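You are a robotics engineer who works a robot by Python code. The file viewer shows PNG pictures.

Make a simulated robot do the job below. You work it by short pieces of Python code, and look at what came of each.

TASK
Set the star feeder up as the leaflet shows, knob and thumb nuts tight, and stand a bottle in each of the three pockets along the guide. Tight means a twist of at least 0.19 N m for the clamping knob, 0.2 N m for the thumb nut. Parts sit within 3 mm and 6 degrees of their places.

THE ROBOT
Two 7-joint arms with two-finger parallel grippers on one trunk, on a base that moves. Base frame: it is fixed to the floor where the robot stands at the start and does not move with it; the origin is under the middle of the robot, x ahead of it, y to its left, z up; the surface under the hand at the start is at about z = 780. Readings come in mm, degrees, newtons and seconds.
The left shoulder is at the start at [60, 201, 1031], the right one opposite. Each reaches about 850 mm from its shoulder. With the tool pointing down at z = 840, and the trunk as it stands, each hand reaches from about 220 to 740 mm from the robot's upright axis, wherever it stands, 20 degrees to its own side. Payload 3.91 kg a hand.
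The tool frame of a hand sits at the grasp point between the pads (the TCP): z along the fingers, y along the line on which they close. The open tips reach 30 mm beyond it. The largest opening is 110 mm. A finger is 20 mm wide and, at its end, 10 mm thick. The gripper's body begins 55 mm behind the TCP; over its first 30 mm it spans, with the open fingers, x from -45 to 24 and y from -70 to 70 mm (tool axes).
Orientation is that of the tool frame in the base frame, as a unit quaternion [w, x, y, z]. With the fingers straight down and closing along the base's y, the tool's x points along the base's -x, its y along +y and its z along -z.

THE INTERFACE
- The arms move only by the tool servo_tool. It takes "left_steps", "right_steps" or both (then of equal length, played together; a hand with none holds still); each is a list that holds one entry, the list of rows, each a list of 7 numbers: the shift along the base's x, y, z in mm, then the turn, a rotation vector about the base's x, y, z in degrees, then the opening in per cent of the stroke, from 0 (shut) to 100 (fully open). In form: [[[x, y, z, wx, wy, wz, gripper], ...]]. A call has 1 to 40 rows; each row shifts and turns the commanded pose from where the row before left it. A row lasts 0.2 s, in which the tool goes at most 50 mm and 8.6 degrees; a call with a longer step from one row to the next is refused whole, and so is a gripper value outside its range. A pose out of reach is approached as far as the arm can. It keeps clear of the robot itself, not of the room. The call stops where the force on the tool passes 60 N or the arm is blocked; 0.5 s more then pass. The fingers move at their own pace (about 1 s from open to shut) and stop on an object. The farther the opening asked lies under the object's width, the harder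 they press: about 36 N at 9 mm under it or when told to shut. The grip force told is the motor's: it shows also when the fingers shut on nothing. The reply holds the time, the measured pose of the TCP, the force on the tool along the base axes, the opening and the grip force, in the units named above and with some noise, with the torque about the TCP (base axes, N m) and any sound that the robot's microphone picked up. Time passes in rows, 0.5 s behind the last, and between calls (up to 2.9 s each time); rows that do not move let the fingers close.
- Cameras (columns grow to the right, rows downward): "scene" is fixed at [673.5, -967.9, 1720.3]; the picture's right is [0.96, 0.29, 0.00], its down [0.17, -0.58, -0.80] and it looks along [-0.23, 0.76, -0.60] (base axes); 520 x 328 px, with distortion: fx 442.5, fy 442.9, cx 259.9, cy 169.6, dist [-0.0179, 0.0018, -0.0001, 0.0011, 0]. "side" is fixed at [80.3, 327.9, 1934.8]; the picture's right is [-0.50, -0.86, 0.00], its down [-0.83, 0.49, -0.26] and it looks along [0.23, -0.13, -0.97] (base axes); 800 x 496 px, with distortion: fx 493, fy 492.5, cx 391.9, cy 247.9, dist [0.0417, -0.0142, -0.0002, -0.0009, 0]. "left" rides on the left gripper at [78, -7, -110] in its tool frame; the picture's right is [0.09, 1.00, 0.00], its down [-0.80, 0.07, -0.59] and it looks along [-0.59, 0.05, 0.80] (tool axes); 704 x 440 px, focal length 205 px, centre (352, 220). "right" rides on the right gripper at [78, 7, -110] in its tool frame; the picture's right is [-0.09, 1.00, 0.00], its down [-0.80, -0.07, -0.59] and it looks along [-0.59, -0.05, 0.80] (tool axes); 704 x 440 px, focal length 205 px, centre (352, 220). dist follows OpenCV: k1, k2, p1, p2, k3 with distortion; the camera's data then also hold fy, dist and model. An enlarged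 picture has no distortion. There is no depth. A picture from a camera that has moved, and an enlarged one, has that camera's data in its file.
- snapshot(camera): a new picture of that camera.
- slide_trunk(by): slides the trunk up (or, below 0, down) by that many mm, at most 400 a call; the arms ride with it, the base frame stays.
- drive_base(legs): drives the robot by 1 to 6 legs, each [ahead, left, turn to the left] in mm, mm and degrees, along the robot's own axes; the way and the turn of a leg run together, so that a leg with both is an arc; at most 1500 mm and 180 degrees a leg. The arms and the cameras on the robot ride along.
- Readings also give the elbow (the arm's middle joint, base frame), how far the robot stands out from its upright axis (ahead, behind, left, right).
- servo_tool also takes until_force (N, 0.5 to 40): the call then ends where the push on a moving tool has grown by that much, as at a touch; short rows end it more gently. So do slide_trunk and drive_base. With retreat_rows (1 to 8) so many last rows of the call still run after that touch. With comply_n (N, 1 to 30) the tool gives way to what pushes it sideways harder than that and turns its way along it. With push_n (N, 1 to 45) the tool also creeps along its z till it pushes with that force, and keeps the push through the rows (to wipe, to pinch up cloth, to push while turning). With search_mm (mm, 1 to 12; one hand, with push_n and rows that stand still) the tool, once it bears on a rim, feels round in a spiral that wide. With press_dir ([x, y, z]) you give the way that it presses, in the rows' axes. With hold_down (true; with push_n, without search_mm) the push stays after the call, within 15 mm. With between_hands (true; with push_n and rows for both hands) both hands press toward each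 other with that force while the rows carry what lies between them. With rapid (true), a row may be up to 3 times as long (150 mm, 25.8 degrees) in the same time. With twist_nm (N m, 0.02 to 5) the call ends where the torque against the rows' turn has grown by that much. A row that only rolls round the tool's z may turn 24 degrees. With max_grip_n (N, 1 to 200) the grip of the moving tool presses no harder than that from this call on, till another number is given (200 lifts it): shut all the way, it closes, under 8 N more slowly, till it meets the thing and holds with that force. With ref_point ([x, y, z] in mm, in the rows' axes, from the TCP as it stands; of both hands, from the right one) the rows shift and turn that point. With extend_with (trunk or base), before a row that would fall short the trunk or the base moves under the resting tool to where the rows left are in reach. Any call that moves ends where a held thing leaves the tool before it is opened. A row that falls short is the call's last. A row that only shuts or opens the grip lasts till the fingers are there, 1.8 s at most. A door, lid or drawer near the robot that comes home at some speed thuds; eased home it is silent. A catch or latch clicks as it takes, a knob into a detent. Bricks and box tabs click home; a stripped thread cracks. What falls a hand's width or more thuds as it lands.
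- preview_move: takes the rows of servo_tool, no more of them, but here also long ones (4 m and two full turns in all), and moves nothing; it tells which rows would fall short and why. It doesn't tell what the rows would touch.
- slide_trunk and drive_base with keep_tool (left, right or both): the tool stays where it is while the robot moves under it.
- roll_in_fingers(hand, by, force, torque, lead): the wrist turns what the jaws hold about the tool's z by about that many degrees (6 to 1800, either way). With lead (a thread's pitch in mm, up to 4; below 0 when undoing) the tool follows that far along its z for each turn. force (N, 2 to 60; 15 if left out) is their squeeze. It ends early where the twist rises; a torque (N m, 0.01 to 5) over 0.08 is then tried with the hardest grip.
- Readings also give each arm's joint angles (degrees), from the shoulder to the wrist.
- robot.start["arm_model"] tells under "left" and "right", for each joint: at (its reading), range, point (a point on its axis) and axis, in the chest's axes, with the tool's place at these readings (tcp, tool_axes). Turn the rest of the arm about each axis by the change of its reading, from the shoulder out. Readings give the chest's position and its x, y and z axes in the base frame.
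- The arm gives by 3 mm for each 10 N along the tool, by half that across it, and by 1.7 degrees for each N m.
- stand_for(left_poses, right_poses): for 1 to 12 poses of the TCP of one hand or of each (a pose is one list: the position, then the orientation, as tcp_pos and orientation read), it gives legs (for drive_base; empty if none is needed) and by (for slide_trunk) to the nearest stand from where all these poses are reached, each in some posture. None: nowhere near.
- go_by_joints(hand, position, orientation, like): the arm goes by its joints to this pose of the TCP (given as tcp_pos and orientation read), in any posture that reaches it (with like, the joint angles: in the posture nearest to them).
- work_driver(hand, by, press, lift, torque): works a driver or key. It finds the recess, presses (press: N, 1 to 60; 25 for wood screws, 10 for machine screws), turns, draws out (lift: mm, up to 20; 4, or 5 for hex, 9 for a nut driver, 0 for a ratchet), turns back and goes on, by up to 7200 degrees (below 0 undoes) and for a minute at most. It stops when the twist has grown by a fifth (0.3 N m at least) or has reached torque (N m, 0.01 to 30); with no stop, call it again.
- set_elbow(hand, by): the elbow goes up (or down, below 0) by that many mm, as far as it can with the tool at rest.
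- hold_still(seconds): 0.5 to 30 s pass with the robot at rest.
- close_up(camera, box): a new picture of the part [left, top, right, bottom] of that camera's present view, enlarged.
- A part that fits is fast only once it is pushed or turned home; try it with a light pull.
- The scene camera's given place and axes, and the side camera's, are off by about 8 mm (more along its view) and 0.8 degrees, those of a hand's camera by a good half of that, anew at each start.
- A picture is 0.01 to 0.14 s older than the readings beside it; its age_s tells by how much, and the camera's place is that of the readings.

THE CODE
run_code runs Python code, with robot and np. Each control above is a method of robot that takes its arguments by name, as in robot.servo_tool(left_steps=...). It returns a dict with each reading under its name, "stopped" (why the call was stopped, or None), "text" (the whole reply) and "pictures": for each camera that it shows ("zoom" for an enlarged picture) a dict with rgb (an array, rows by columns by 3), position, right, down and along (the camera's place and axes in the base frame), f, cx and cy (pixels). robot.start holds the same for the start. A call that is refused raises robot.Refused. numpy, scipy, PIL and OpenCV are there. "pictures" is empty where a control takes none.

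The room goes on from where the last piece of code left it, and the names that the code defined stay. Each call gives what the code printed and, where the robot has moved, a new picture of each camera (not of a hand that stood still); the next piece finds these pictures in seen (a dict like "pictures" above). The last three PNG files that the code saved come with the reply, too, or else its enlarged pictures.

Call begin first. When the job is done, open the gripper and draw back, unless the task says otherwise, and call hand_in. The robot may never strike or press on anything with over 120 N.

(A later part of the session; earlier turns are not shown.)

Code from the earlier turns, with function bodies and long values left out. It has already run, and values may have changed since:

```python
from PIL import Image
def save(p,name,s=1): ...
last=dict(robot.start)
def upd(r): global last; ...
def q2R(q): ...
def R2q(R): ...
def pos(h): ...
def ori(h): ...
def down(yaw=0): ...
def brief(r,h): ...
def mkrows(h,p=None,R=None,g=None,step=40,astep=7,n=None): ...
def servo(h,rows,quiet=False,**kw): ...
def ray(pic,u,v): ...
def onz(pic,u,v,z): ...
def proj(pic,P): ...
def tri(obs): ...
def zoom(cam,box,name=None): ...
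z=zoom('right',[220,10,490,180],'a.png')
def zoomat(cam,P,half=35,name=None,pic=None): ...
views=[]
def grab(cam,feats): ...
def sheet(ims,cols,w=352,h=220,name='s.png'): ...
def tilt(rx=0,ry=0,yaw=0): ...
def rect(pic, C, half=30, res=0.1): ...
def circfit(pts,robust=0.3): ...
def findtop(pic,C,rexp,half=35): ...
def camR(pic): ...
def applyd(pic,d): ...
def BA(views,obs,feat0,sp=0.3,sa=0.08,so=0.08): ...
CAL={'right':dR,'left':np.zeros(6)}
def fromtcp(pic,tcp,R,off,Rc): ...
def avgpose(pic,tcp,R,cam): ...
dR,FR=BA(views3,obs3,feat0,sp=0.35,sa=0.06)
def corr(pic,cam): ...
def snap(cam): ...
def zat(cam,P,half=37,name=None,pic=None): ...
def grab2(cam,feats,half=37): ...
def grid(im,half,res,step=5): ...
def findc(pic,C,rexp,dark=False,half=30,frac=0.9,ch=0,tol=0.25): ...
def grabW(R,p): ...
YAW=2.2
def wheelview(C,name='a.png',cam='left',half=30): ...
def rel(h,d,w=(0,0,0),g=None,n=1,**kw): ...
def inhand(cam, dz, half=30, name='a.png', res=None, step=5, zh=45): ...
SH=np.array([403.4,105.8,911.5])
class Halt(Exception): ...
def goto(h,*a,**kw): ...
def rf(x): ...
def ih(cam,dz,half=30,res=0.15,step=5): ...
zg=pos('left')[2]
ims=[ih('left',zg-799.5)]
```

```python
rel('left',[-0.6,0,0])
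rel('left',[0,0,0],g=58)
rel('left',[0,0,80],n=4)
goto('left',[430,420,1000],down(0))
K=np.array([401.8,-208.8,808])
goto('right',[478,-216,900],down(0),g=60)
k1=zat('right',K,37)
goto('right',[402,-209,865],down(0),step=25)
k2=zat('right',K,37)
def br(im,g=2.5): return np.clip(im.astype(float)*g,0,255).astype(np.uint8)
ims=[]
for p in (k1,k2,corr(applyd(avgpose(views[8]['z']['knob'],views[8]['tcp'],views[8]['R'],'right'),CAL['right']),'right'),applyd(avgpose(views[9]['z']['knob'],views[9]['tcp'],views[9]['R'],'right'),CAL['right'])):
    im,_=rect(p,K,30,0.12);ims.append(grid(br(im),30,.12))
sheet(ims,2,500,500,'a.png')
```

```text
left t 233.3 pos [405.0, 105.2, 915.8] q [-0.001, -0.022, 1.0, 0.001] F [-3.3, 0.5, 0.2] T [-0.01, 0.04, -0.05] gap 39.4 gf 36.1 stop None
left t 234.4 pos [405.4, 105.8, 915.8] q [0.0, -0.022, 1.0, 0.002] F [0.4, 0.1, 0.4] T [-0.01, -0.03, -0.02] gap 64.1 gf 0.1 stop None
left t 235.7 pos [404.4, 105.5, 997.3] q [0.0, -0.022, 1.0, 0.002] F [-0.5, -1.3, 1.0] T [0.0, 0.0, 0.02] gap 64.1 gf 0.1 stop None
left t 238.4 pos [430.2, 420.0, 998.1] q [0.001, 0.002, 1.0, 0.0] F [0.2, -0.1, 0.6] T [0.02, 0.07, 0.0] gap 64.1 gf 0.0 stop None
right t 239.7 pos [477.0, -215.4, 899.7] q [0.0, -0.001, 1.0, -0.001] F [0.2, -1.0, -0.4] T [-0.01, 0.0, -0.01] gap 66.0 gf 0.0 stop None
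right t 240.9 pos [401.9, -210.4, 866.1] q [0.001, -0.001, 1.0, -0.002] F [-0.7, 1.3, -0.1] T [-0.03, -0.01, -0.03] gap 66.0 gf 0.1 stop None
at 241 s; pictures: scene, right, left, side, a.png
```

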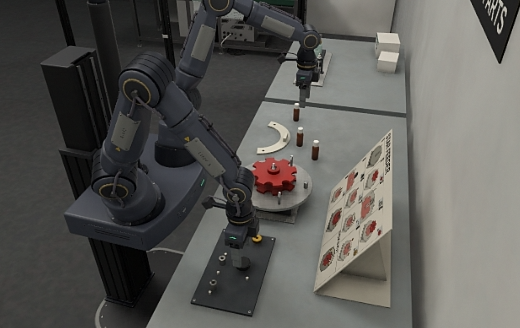

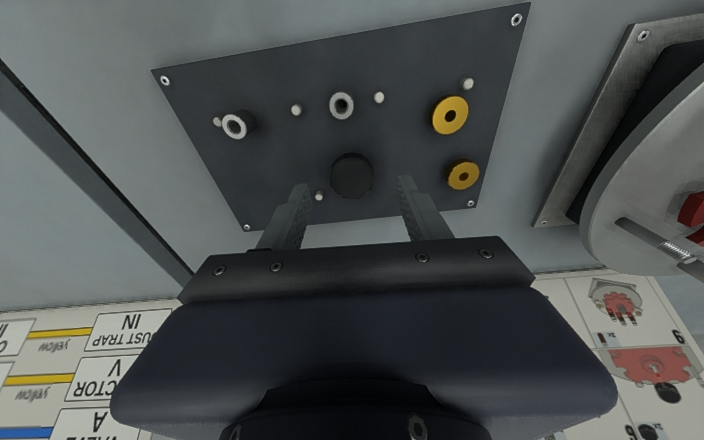

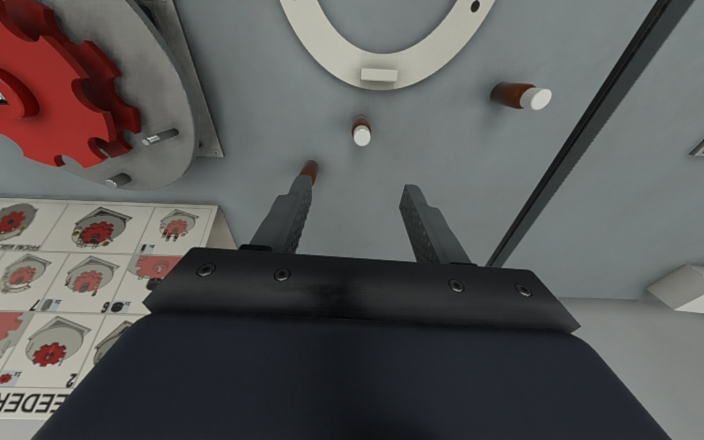

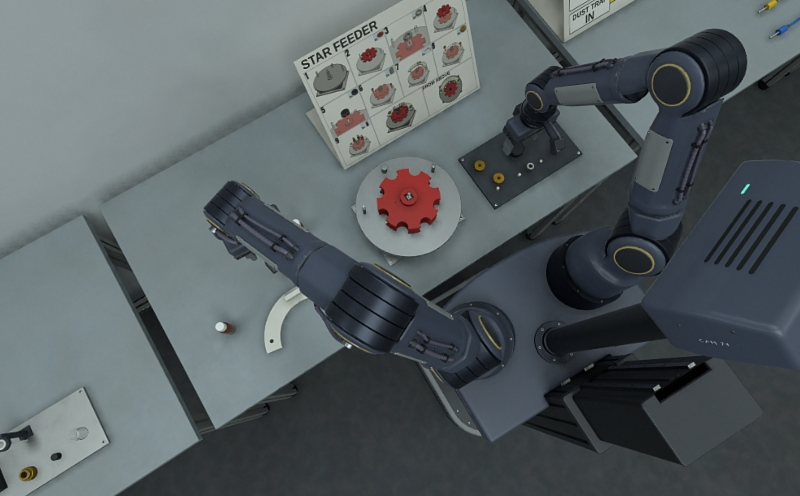

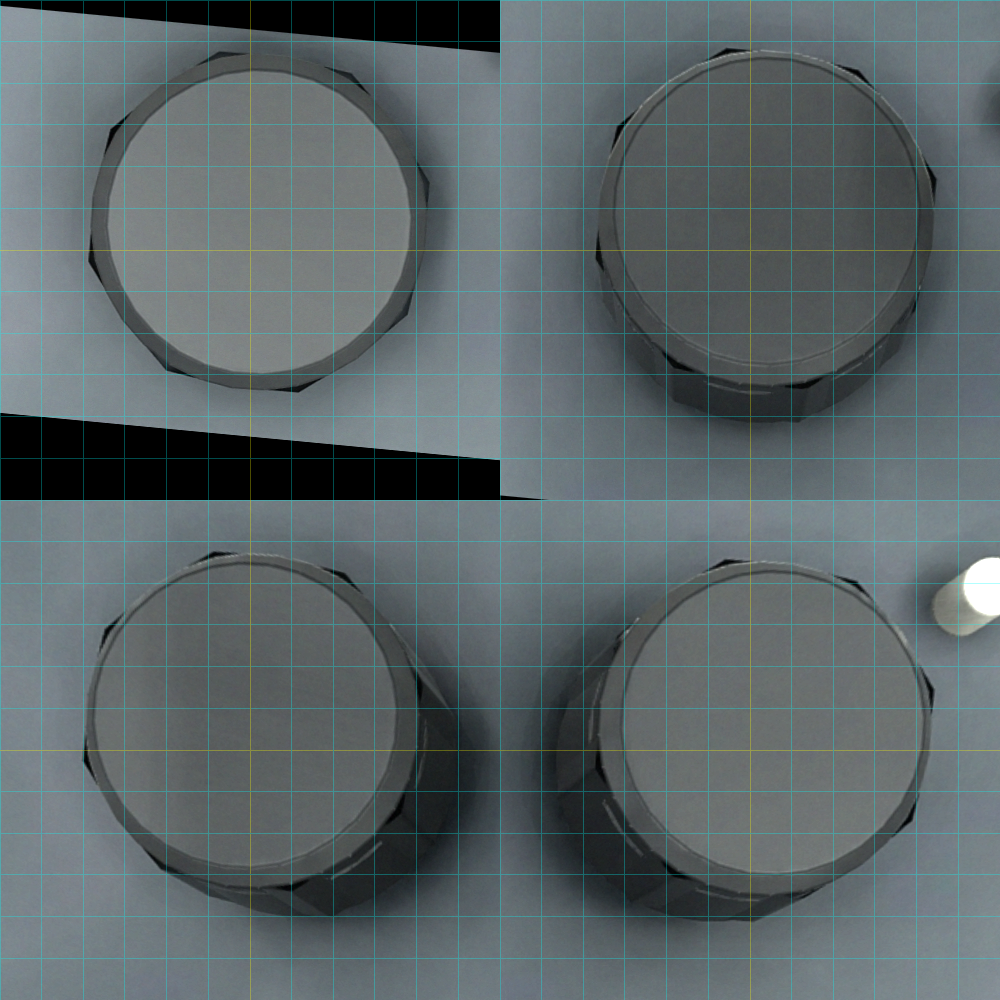

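```python
K=np.array([405.2,-209.9,810])
print('peg',onz(applyd(z,CAL['right']),280,360,796))
goto('right',[K[0],K[1],850],down(-9.3),g=52)
r=rel('right',[0,0,-38],n=19,until_force=3)
rel('right',[0,0,2])
rel('right',[0,0,0],g=0,max_grip_n=25)
rel('right',[0,0,0],n=3)
zg=pos('right')[2]
def ihb(cam,dz,half=30,res=0.15,step=5,g=2.5):
    q=inhand(cam,dz,name=None);im,_=rect(q,[0,0,-dz],half,res);return grid(br(im,g),half,res,step)
ims=[ihb('right',zg-810)]
rel('right',[0,0,25],n=5)
upd(robot.hold_still(seconds=2));print(last['right_mean force'],last['right_finger_gap'])
ims.append(ihb('right',zg-810))
sheet(ims,2,400,400,'a.png')
zoom('scene',[215,235,275,285],'b.png');
```

```text
peg [ 426.20999262 -245.71230684  796.        ]
right t 241.8 pos [404.0, -209.3, 850.0] q [-0.002, 0.085, 0.996, 0.002] F [-0.4, 0.5, 0.5] T [-0.02, 0.02, -0.01] gap 56.7 gf 0.1 stop None
right t 245.7 pos [404.5, -209.1, 818.4] q [-0.002, 0.082, 0.997, 0.001] F [-0.2, 0.1, 0.0] T [-0.04, 0.0, -0.03] gap 56.7 gf 0.0 stop stopped in row 17 (right hand): the force on the tool changed by as much as was asked; the commanded pose now lies on the row's line, as far along as the tool got
right t 246.2 pos [404.6, -207.8, 820.7] q [-0.002, 0.082, 0.997, 0.001] F [-0.4, 0.2, -0.4] T [0.03, 0.02, -0.02] gap 56.7 gf 0.0 stop None
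right t 247.6 pos [404.5, -207.6, 820.9] q [-0.002, 0.082, 0.997, 0.001] F [-0.5, -0.3, -0.6] T [0.04, 0.02, 0.01] gap 39.1 gf 24.2 stop None
right t 248.3 pos [404.6, -207.7, 820.9] q [-0.002, 0.082, 0.997, 0.001] F [0.5, -0.5, 0.6] T [-0.01, 0.01, 0.0] gap 38.9 gf 23.7 stop None
right t 249.7 pos [404.9, -208.4, 845.6] q [-0.001, 0.082, 0.997, 0.001] F [-0.5, -1.1, -0.7] T [0.02, 0.03, 0.01] gap 38.9 gf 23.6 stop None
[-0.18, 0.02, -0.42] 38.9
at 252 s; pictures: scene, right, side, a.png, b.png
```

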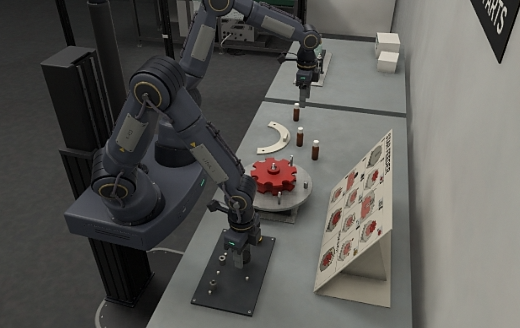

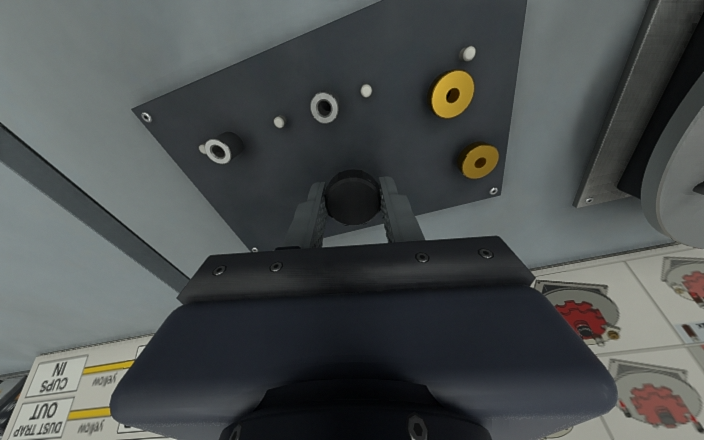

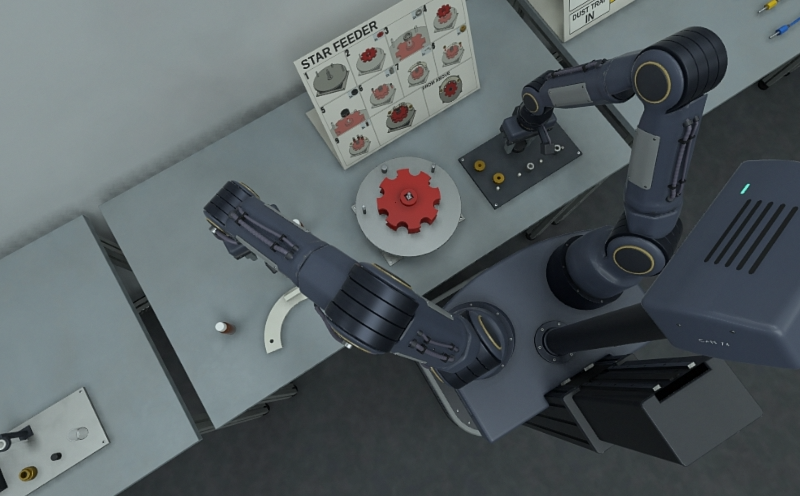

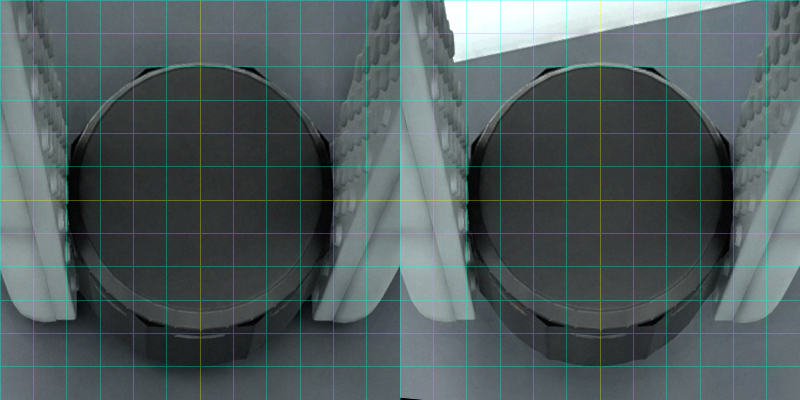

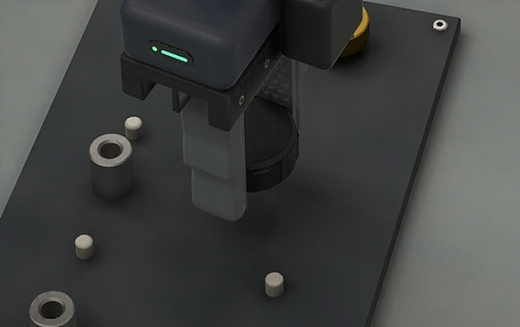

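```python
SH=np.array([403.4,105.9,912])
def fwd(yaw): return np.array([np.cos(np.radians(yaw)),np.sin(np.radians(yaw)),0])
goto('right',[405,-190,880],down(0),step=15)
goto('right',[405,-100,960],down(60),step=15)
T=SH-1.4*fwd(135)
goto('right',[T[0],T[1],960],down(135),step=15)
print(last['right_joint angles'],[l for l in last['text'].split('\n') if 'allow' in l])
goto('right',[T[0],T[1],952],down(135),step=15)
r=rel('right',[0,0,-20],n=20,until_force=3)
ims=[ihb('right',zg-810)];sheet(ims,1,400,400,'a.png')
zoom('scene',[245,140,305,190],'b.png');
```

```text
right t 252.7 pos [404.5, -190.5, 879.0] q [0.0, 0.001, 1.0, 0.001] F [-0.7, 0.7, 0.2] T [0.01, 0.02, -0.02] gap 38.9 gf 23.5 stop None
right t 255.6 pos [405.5, -99.2, 958.6] q [0.0, -0.5, 0.866, 0.002] F [-0.5, -0.4, -0.1] T [-0.01, 0.01, 0.04] gap 38.9 gf 24.0 stop None
right t 259.4 pos [403.9, 104.5, 961.0] q [-0.001, 0.924, -0.383, 0.002] F [-0.5, -0.5, -0.3] T [-0.01, -0.04, -0.05] gap 38.9 gf 24.2 stop None
[-35.3, 47.4, 13.9, 85.4, -26.6, 65.6, -74.1] ["right joints allow a turn about the tool's z of: [300.0, -110.0]"]
right t 260.1 pos [406.2, 105.8, 951.8] q [0.003, 0.924, -0.382, -0.003] F [0.0, -0.1, -0.2] T [0.02, 0.03, 0.0] gap 38.9 gf 23.6 stop None
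right t 262.4 pos [405.2, 105.2, 945.3] q [0.002, 0.924, -0.383, -0.002] F [-1.3, 0.0, 0.1] T [0.01, 0.0, 0.0] gap 38.9 gf 23.6 stop stopped in row 9 (right hand): the force on the tool changed by as much as was asked; the commanded pose now lies on the row's line, as far along as the tool got
at 262 s; pictures: scene, right, side, a.png, b.png
```

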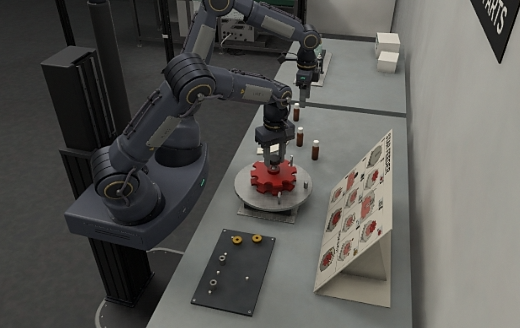

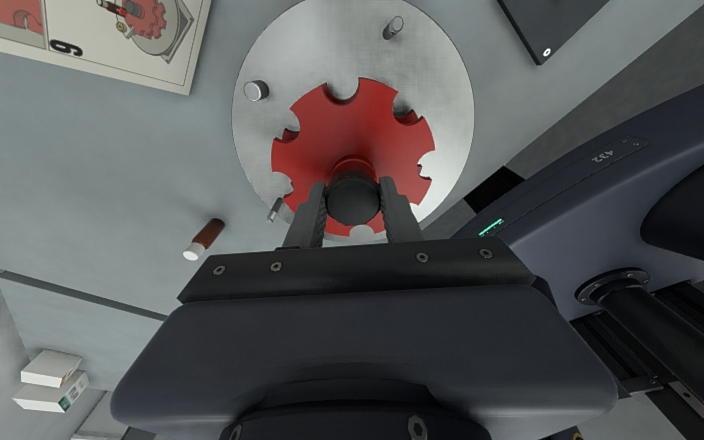

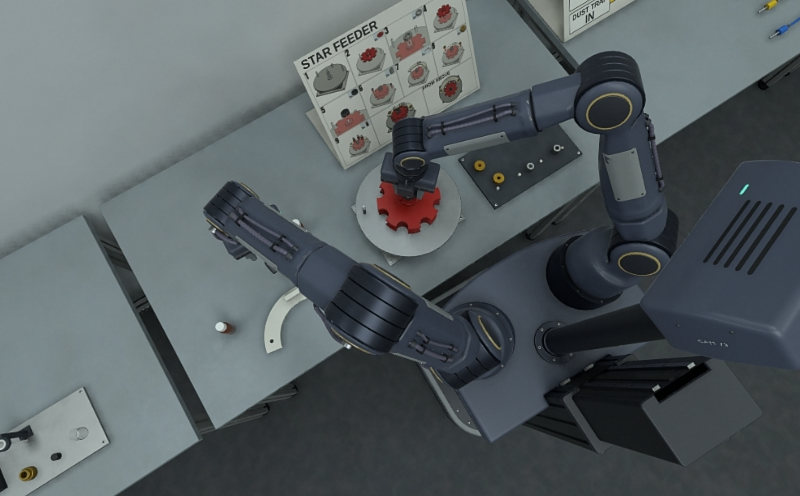

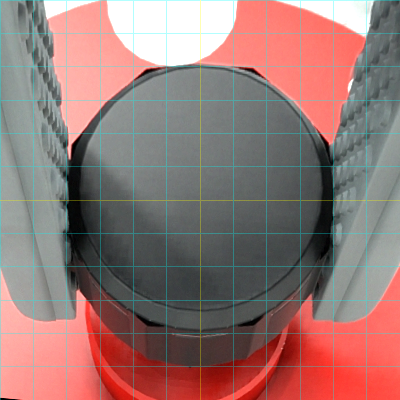

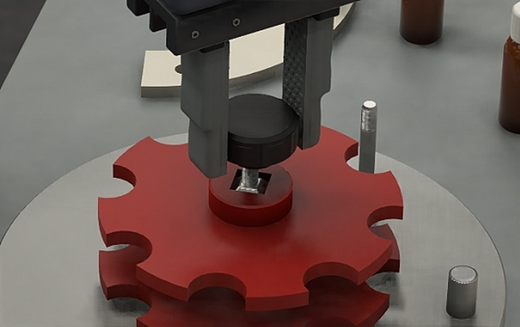

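```python
def extra(r):
    print([l for l in r['text'].split('\n') if not l.startswith(('left_','right_','chest','trunk travel','robot x','stands out','time'))])
r=rel('right',[0,0,0],n=5,push_n=8,search_mm=3);extra(r)
upd(robot.hold_still(seconds=0.6));print(last['right_mean force'],last['right_tcp_pos'])
zoom('scene',[245,140,305,190],'b.png');
```

```text
right t 280.7 pos [403.8, 106.4, 933.6] q [0.002, 0.924, -0.381, 0.002] F [5.0, 1.8, 6.0] T [0.0, 0.12, 0.03] gap 38.9 gf 24.4 stop None
["right joints allow a turn about the tool's z of: [300.0, -120.0]", 'the right tool went since the first touch: [-0.2, -0.1, -1.4]']
[4.05, 2.59, 7.89] [403.8, 106.4, 933.6]
at 281 s; pictures: scene, right, side, b.png
```

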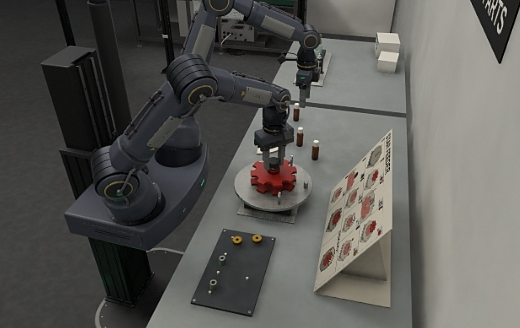

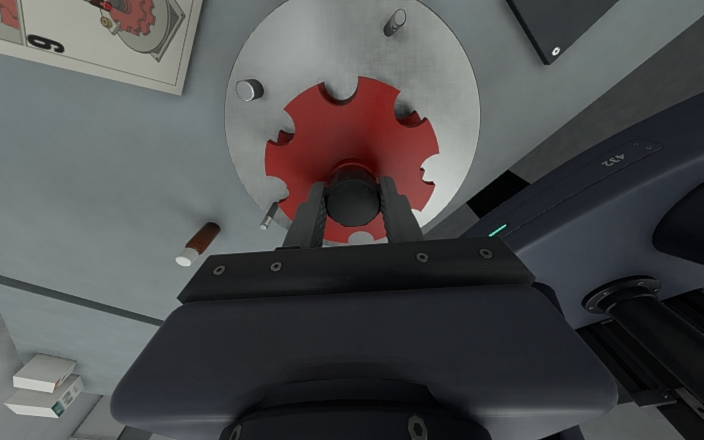

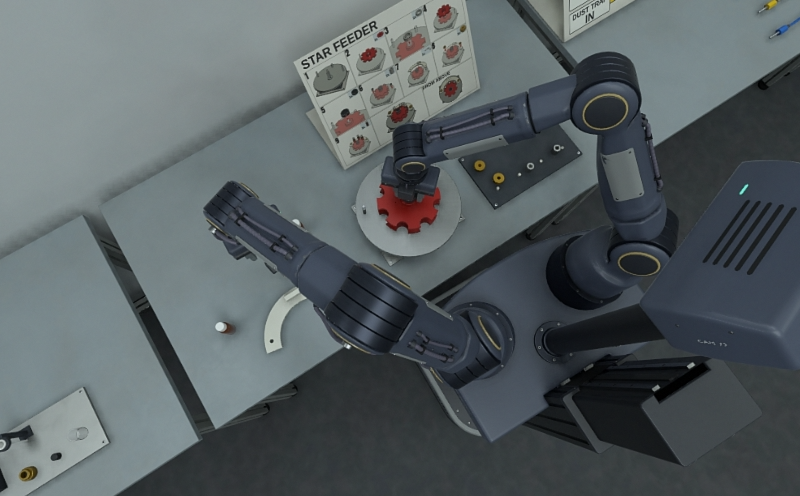

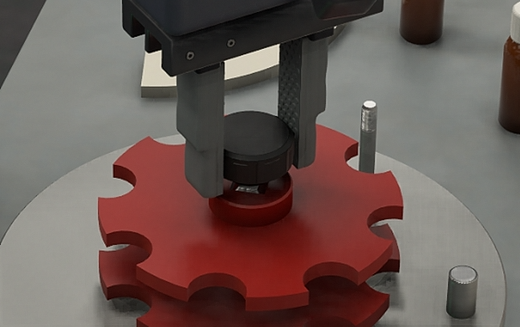

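```python
ims=[ihb('right',zg-810)]
rel('right',[0.6,0.4,0])
upd(robot.hold_still(seconds=0.6));print(last['right_mean force'],last['right_tcp_pos'])
yaw=135
for k in range(3):
    r=rel('right',[0,0,0],w=[0,0,-90],n=12,push_n=6,twist_nm=0.15,ref_point=list(map(float,1.2*fwd(yaw))));extra(r);yaw-=90
    if r['stopped']: break
ims.append(ihb('right',zg-810))
sheet(ims,2,400,400,'a.png')
zoom('scene',[245,140,305,190],'b.png');
```

```text
right t 281.6 pos [403.7, 106.4, 933.6] q [0.001, 0.924, -0.382, 0.002] F [4.0, 3.1, 6.0] T [-0.08, 0.14, 0.04] gap 38.9 gf 24.1 stop None
[3.95, 3.25, 7.62] [403.8, 106.4, 933.6]
right t 285.1 pos [403.7, 106.3, 933.2] q [0.002, -0.383, 0.924, 0.003] F [6.6, 4.4, 5.8] T [-0.06, -0.12, 0.04] gap 38.9 gf 23.8 stop None
["right joints allow a turn about the tool's z of: [210.0, -210.0]"]
right t 287.9 pos [404.5, 105.8, 933.0] q [0.002, 0.381, 0.924, 0.0] F [6.1, -1.3, 5.4] T [-0.13, 0.06, 0.05] gap 38.9 gf 24.0 stop None
["right joints allow a turn about the tool's z of: [120.0, -300.0]"]
right t 290.7 pos [404.6, 105.9, 932.6] q [0.003, 0.923, 0.384, 0.003] F [3.2, 0.4, 4.0] T [-0.01, 0.07, 0.06] gap 38.9 gf 24.4 stop None
["right joints allow a turn about the tool's z of: [30.0, -360.0]"]
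at 291 s; pictures: scene, right, side, a.png, b.png
```

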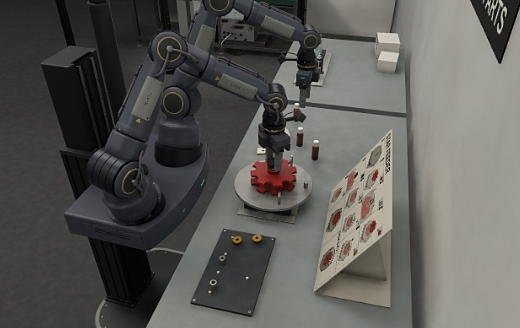

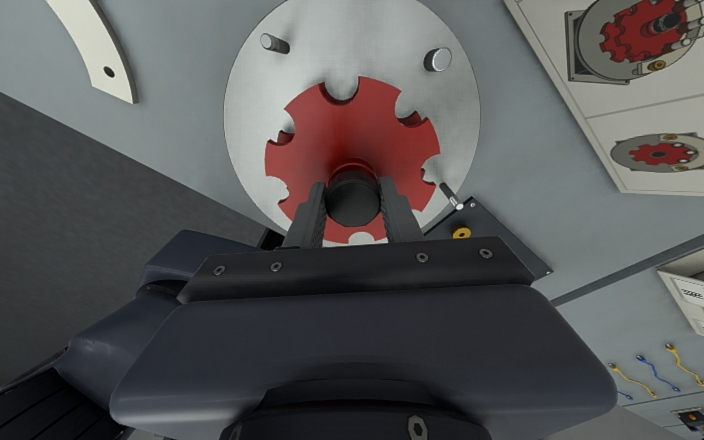

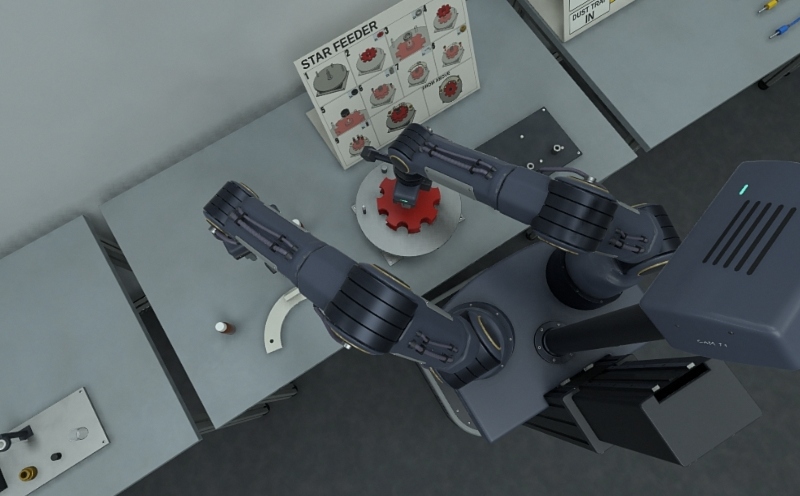

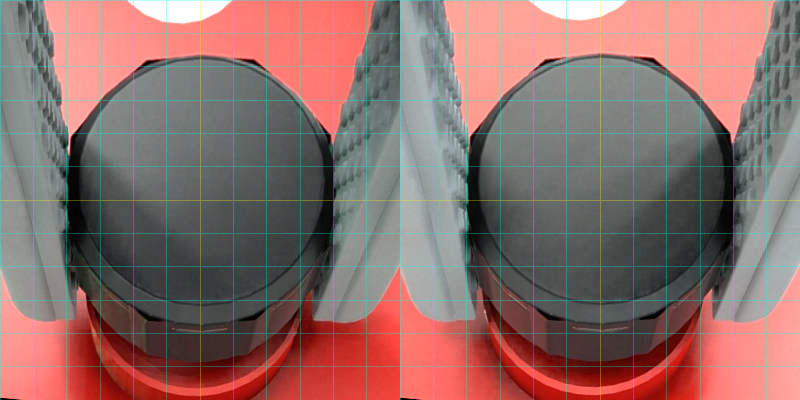

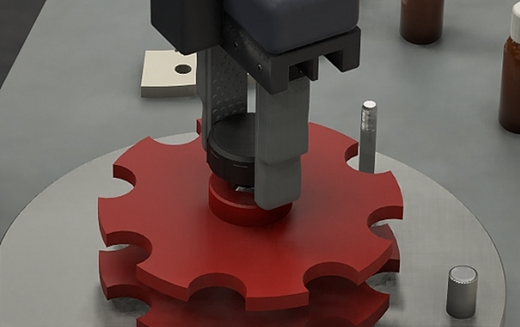

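```python
rel('right',[0,0,0],g=48)
rel('right',[0,0,3],w=[0,0,180],n=24)
upd(robot.hold_still(seconds=0.6));print(last['right_tcp_pos'])
def wheelcentre(cam,zp=886,show='a.png'):
    dz=pos(cam)[2]-zp
    q=inhand(cam,dz,name=None,zh=100);im,toW=rect(q,[0,0,-dz],85,0.2)
    f=im.astype(float);m=((f[...,0]>1.6*f[...,1])&(f[...,0]>50)).astype(np.uint8)
    Image.fromarray(grid(im,85,.2,10)).save(show)
    return q
q=wheelcentre('right')
ims=[ihb('right',pos('right')[2]-924),ihb('right',pos('right')[2]-898)];sheet(ims,2,400,400,'b.png')
```

```text
right t 291.8 pos [403.7, 105.5, 933.6] q [0.002, 0.923, 0.384, 0.002] F [-1.1, 0.3, 0.2] T [-0.03, -0.01, -0.03] gap 53.2 gf 0.0 stop None
right t 297.1 pos [402.1, 104.9, 933.1] q [-0.002, -0.384, 0.923, 0.001] F [0.0, 0.2, -0.8] T [-0.02, 0.02, -0.03] gap 53.2 gf 0.0 stop None
[401.3, 104.7, 934.9]
at 298 s; pictures: scene, right, side, a.png, b.png
```

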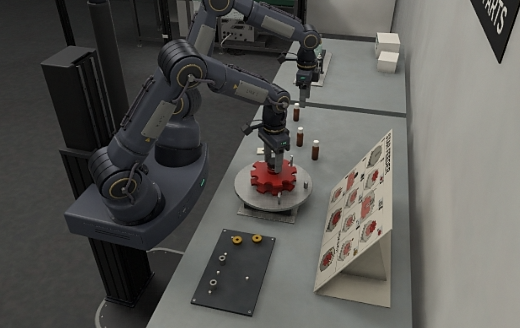

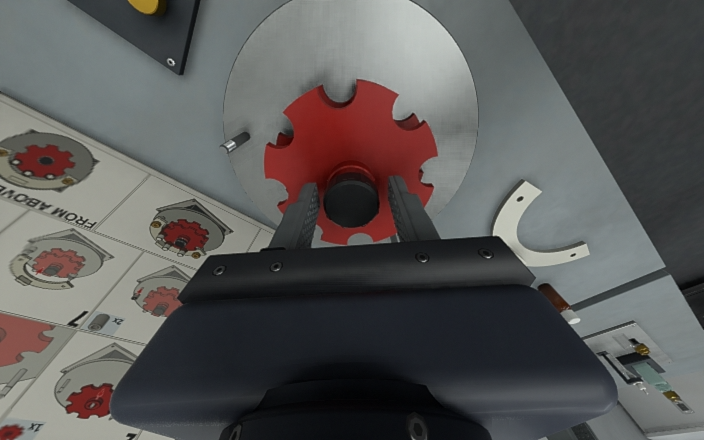

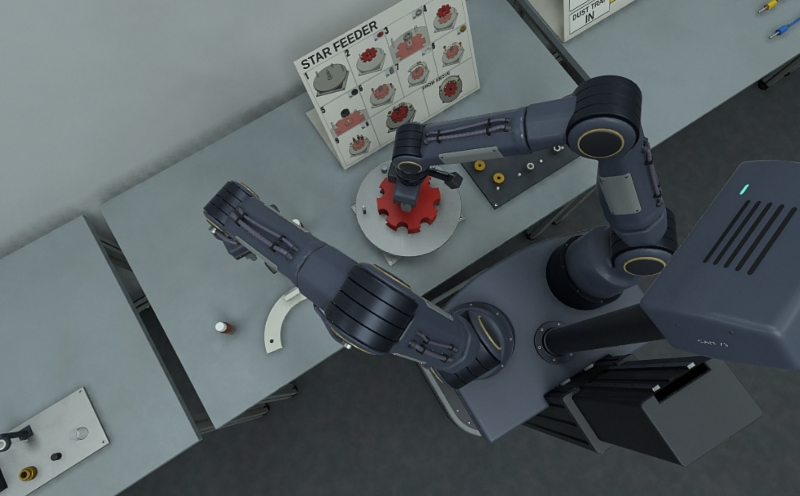

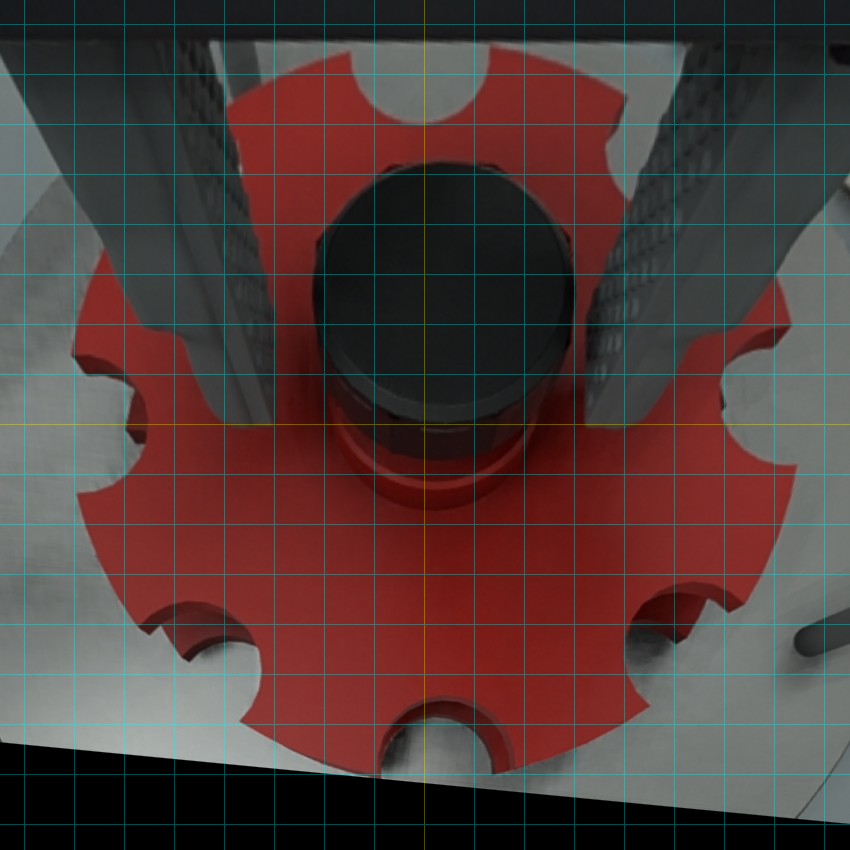

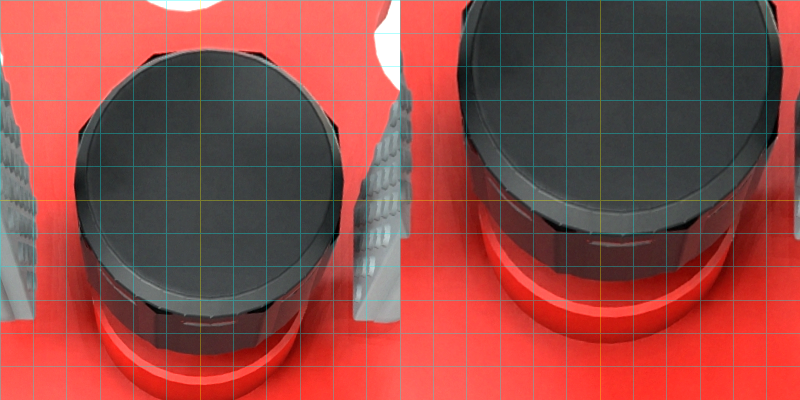

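```python
rel('right',[2.8,0.9,2])
r=upd(robot.roll_in_fingers(hand='right',by=1500,force=15,torque=0.3,lead=1.25));brief(r,'right');extra(r)
zoom('scene',[245,140,305,190],'b.png');
```

```text
right t 298.2 pos [404.8, 106.8, 933.7] q [-0.003, -0.384, 0.923, 0.001] F [-0.1, -0.3, 0.4] T [0.01, 0.02, 0.0] gap 53.2 gf 0.1 stop None
right t 362.9 pos [404.1, 104.7, 933.0] q [0.001, 0.956, 0.293, -0.002] F [-0.4, 0.4, 0.8] T [0.04, 0.02, 0.0] gap 60.2 gf 0.1 stop None
['fingers rolled: 1090.0', 'strokes: 7']
at 363 s; pictures: scene, right, side, b.png
```

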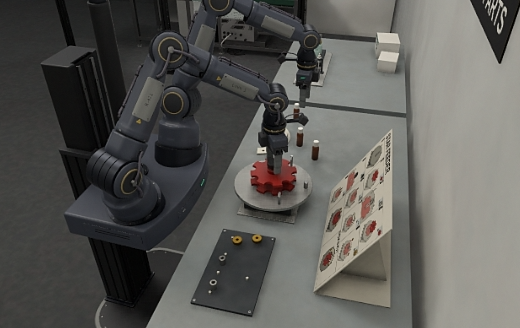

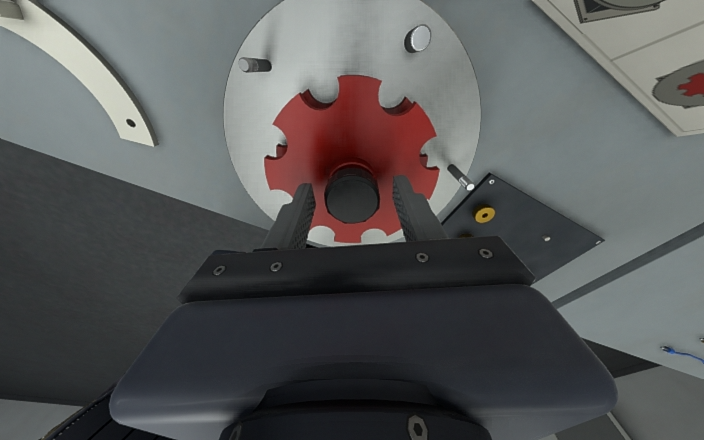

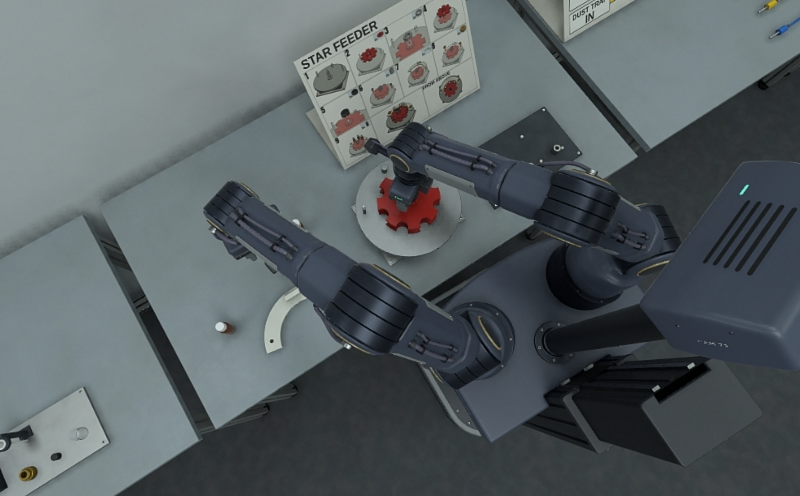

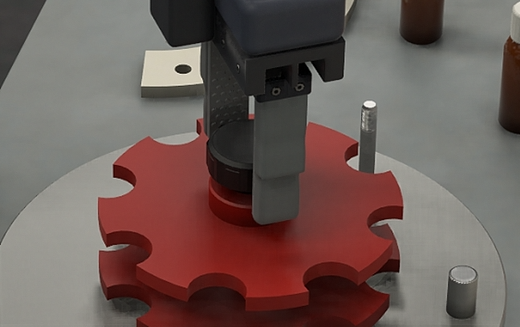

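```python
print(r['text']); print(r.keys())
ims=[ihb('right',pos('right')[2]-922),ihb('right',pos('right')[2]-898)];sheet(ims,2,400,400,'a.png')
```

```text
time: 362.9
left_tcp_pos: [431.7, 419.5, 997.7]
left_orientation: [0.001, 0.002, 1.0, -0.001]
left_contact_force: [0.4, 0.2, -1.4]
left_mean force: [0.11, 0.07, -0.02]
left_ft_torque: [0.01, 0.02, -0.04]
left_finger_gap: 64.1
left_grip_force: 0.0
left_joint angles: [0.8, 18.0, -26.5, 89.6, -11.0, 65.6, -22.0]
left_elbow: [165.3, 313.2, 1332.5]
right_tcp_pos: [404.1, 104.7, 933.0]
right_orientation: [0.001, 0.956, 0.293, -0.002]
right_contact_force: [-0.4, 0.4, 0.8]
right_mean force: [-0.04, 0.01, -0.27]
right_ft_torque: [0.04, 0.02, 0.0]
right_finger_gap: 60.2
right_grip_force: 0.1
right_joint angles: [-72.4, 59.4, -47.1, 87.2, 27.0, 61.7, 168.1]
right_elbow: [150.4, 1.1, 1286.8]
trunk travel left (down, up): [-475.0, 115.0]
robot x, y, heading: [-2.6, 2.6, 0.2]
stands out: [498.0, 287.0, 476.0, 292.0]
chest position: [2.6, 1.5, 1030.9]
chest axes: [[1.0, 0.0, -0.0016], [0.0, 1.0, -0.0014], [0.0016, 0.0014, 1.0]]
fingers rolled: 1090.0
strokes: 7
dict_keys(['stopped', 'text', 'time', 'left_tcp_pos', 'left_orientation', 'left_contact_force', 'left_mean force', 'left_ft_torque', 'left_finger_gap', 'left_grip_force', 'left_joint angles', 'left_elbow', 'right_tcp_pos', 'right_orientation', 'right_contact_force', 'right_mean force', 'right_ft_torque', 'right_finger_gap', 'right_grip_force', 'right_joint angles', 'right_elbow', 'trunk travel left (down, up)', 'robot x, y, heading', 'stands out', 'chest position', 'chest axes', 'fingers rolled', 'strokes', 'pictures'])
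at 363 s; pictures: a.png
```

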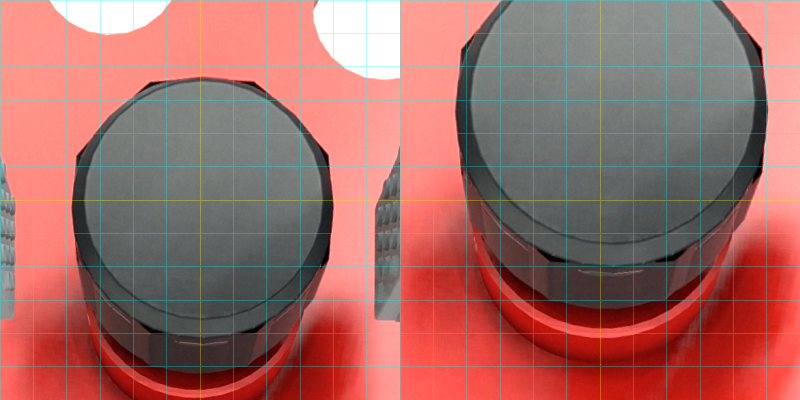

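```python
rel('right',[0,0,2],g=50)
r=upd(robot.roll_in_fingers(hand='right',by=900,force=15,torque=0.3,lead=1.25));brief(r,'right');extra(r)
zoom('scene',[245,140,305,190],'b.png');
ims=[ihb('right',pos('right')[2]-922),ihb('right',pos('right')[2]-898)];sheet(ims,2,400,400,'a.png')
```

```text
right t 363.9 pos [403.0, 104.8, 933.9] q [0.002, 0.956, 0.293, -0.002] F [-0.5, 0.2, 0.7] T [0.01, 0.04, -0.01] gap 55.6 gf 0.0 stop None
right t 398.9 pos [403.2, 107.7, 934.7] q [-0.006, -0.204, 0.979, -0.003] F [0.6, 0.4, -0.3] T [-0.03, 0.01, 0.0] gap 60.2 gf 0.1 stop the twist at the wrist rose to the torque asked for
['fingers rolled: 183.0', 'strokes: 4', 'stopped: the twist at the wrist rose to the torque asked for']
at 399 s; pictures: scene, right, side, b.png, a.png
```

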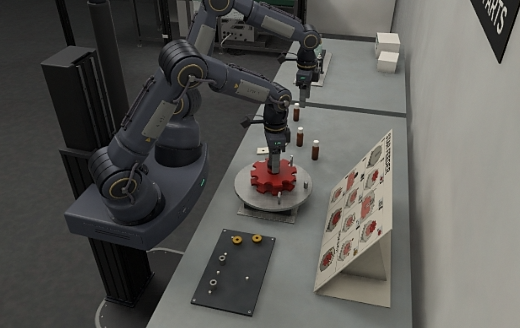

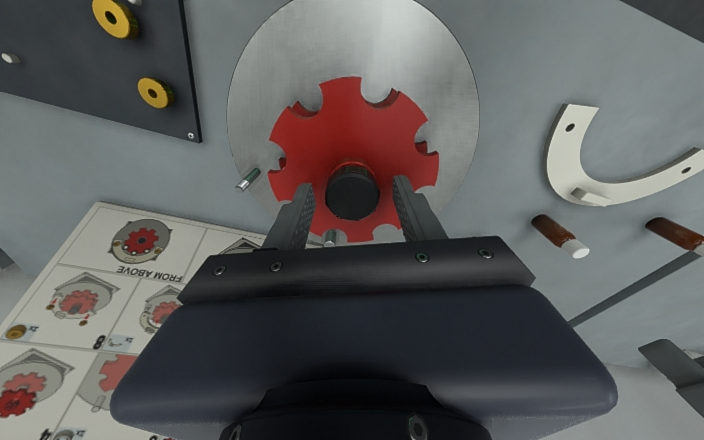

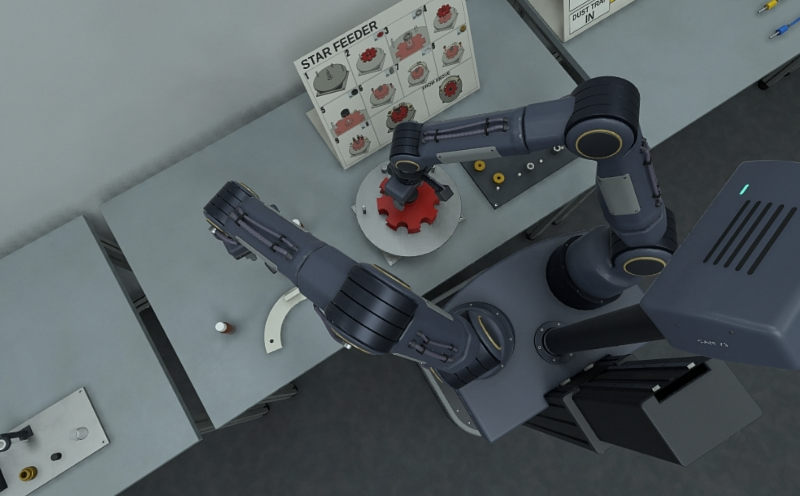

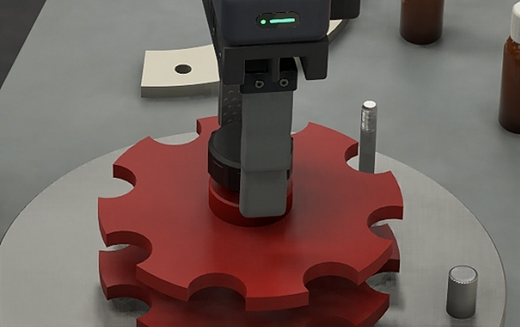

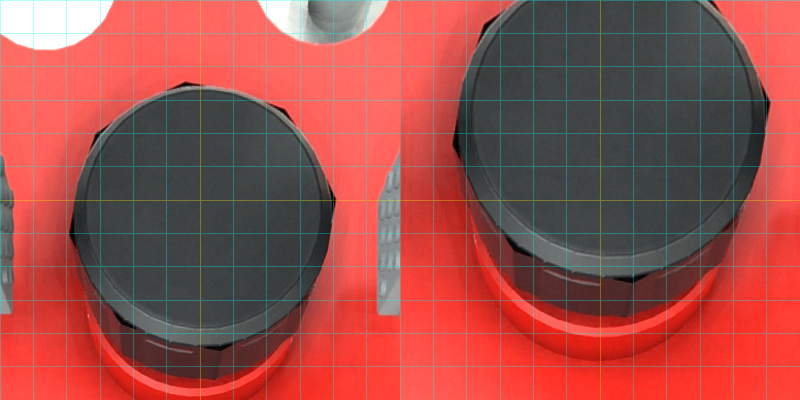

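```python
def yawof(h):
    x=ori(h).apply([-1,0,0]);return np.degrees(np.arctan2(x[1],x[0]))
y0=yawof('right');print(y0)
goto('right',[403.7,106,934.5],down(y0-15.2),g=50)
rel('right',[0,0,0],g=0,max_grip_n=200)
rel('right',[0,0,0],n=2)
for k in range(8):
    r=rel('right',[0,0,0],w=[0,0,-1],n=2,quiet=True)
    ts=[upd(robot.hold_still(seconds=0.5))['right_ft_torque'][2] for i in range(2)]
    print(k,round(yawof('right'),1),ts,last['right_finger_gap'],last['right_mean force'])
    if np.mean(ts)>0.28: break
```

```text
23.539978941756324
right t 400.1 pos [404.5, 104.8, 935.3] q [0.0, -0.072, 0.997, 0.0] F [-0.7, 0.6, 0.7] T [-0.03, -0.01, -0.01] gap 55.1 gf 0.1 stop None
right t 401.3 pos [403.7, 106.0, 934.7] q [-0.001, -0.073, 0.997, 0.0] F [-0.7, 3.3, 0.2] T [0.21, 0.03, 0.01] gap 38.7 gf 35.9 stop None
right t 401.8 pos [403.7, 106.0, 934.7] q [-0.001, -0.073, 0.997, 0.0] F [-1.1, 2.9, 0.1] T [0.19, 0.03, -0.02] gap 38.7 gf 35.9 stop None
0 8.0 [0.3, 0.31] 38.7 [-1.25, 3.37, -0.17]
at 403 s; pictures: scene, right, side
```

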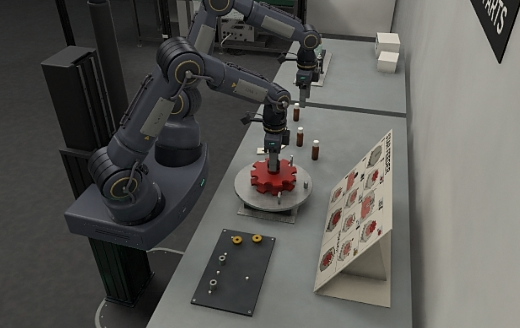

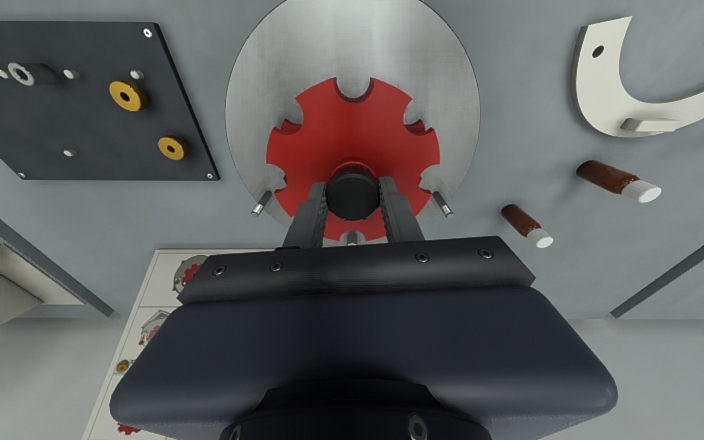

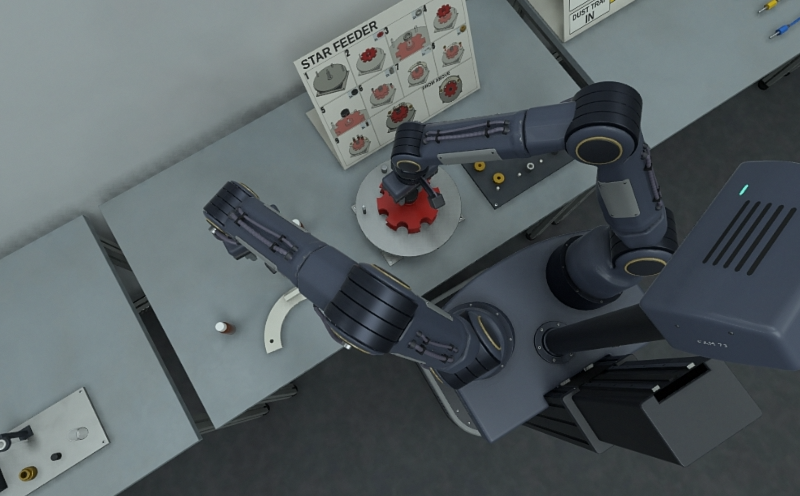

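```python
rel('right',[0,0,0],g=52)
rel('right',[0,0,50],n=3)
zc=applyd(z,CAL['right'])
for uv in [(68,176),(236,147),(412,117),(598,85)]: print('peg',np.round(onz(zc,*uv,796),1))
goto('right',[400,-100,980],down(60),g=32)
SA=FR['slA'];SB=FR['slB']
goto('right',[SB[0],SB[1],900],down(90),step=30)
goto('right',[SB[0],SB[1],855],down(90),step=15)
p=wheelview(SB,cam='right',half=20)
print(findtop(p,SB,8.3)[0])
```

```text
right t 404.2 pos [404.7, 103.9, 936.1] q [0.0, -0.065, 0.998, -0.001] F [0.2, 0.6, -0.8] T [-0.01, 0.0, 0.02] gap 56.8 gf 0.1 stop None
right t 405.2 pos [404.6, 105.4, 986.3] q [0.0, -0.065, 0.998, -0.001] F [0.0, -1.0, -0.6] T [-0.02, -0.02, -0.01] gap 56.8 gf 0.0 stop None
peg [ 349.5 -315.1  796. ]
peg [ 346.9 -249.   796. ]
peg [ 344.3 -183.4  796. ]
peg [ 341.7 -117.7  796. ]
right t 407.4 pos [399.1, -100.1, 980.2] q [0.001, -0.5, 0.866, 0.004] F [0.5, 0.2, 0.4] T [-0.03, -0.01, 0.0] gap 35.0 gf 0.0 stop None
right t 408.8 pos [346.6, -212.0, 898.7] q [0.0, -0.706, 0.708, 0.0] F [0.5, -0.4, -0.7] T [-0.02, -0.02, -0.03] gap 35.0 gf 0.1 stop None
right t 410.6 pos [347.6, -211.4, 856.2] q [-0.002, 0.708, -0.706, 0.002] F [-0.7, -0.1, 0.7] T [0.02, -0.01, 0.03] gap 35.0 gf 0.1 stop None
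(array([ 347.18208651, -212.2911227 ,  810.06780279]), np.float64(8.404809083622709), np.float64(0.2940855943853503))
at 411 s; pictures: scene, right, side, a.png
```

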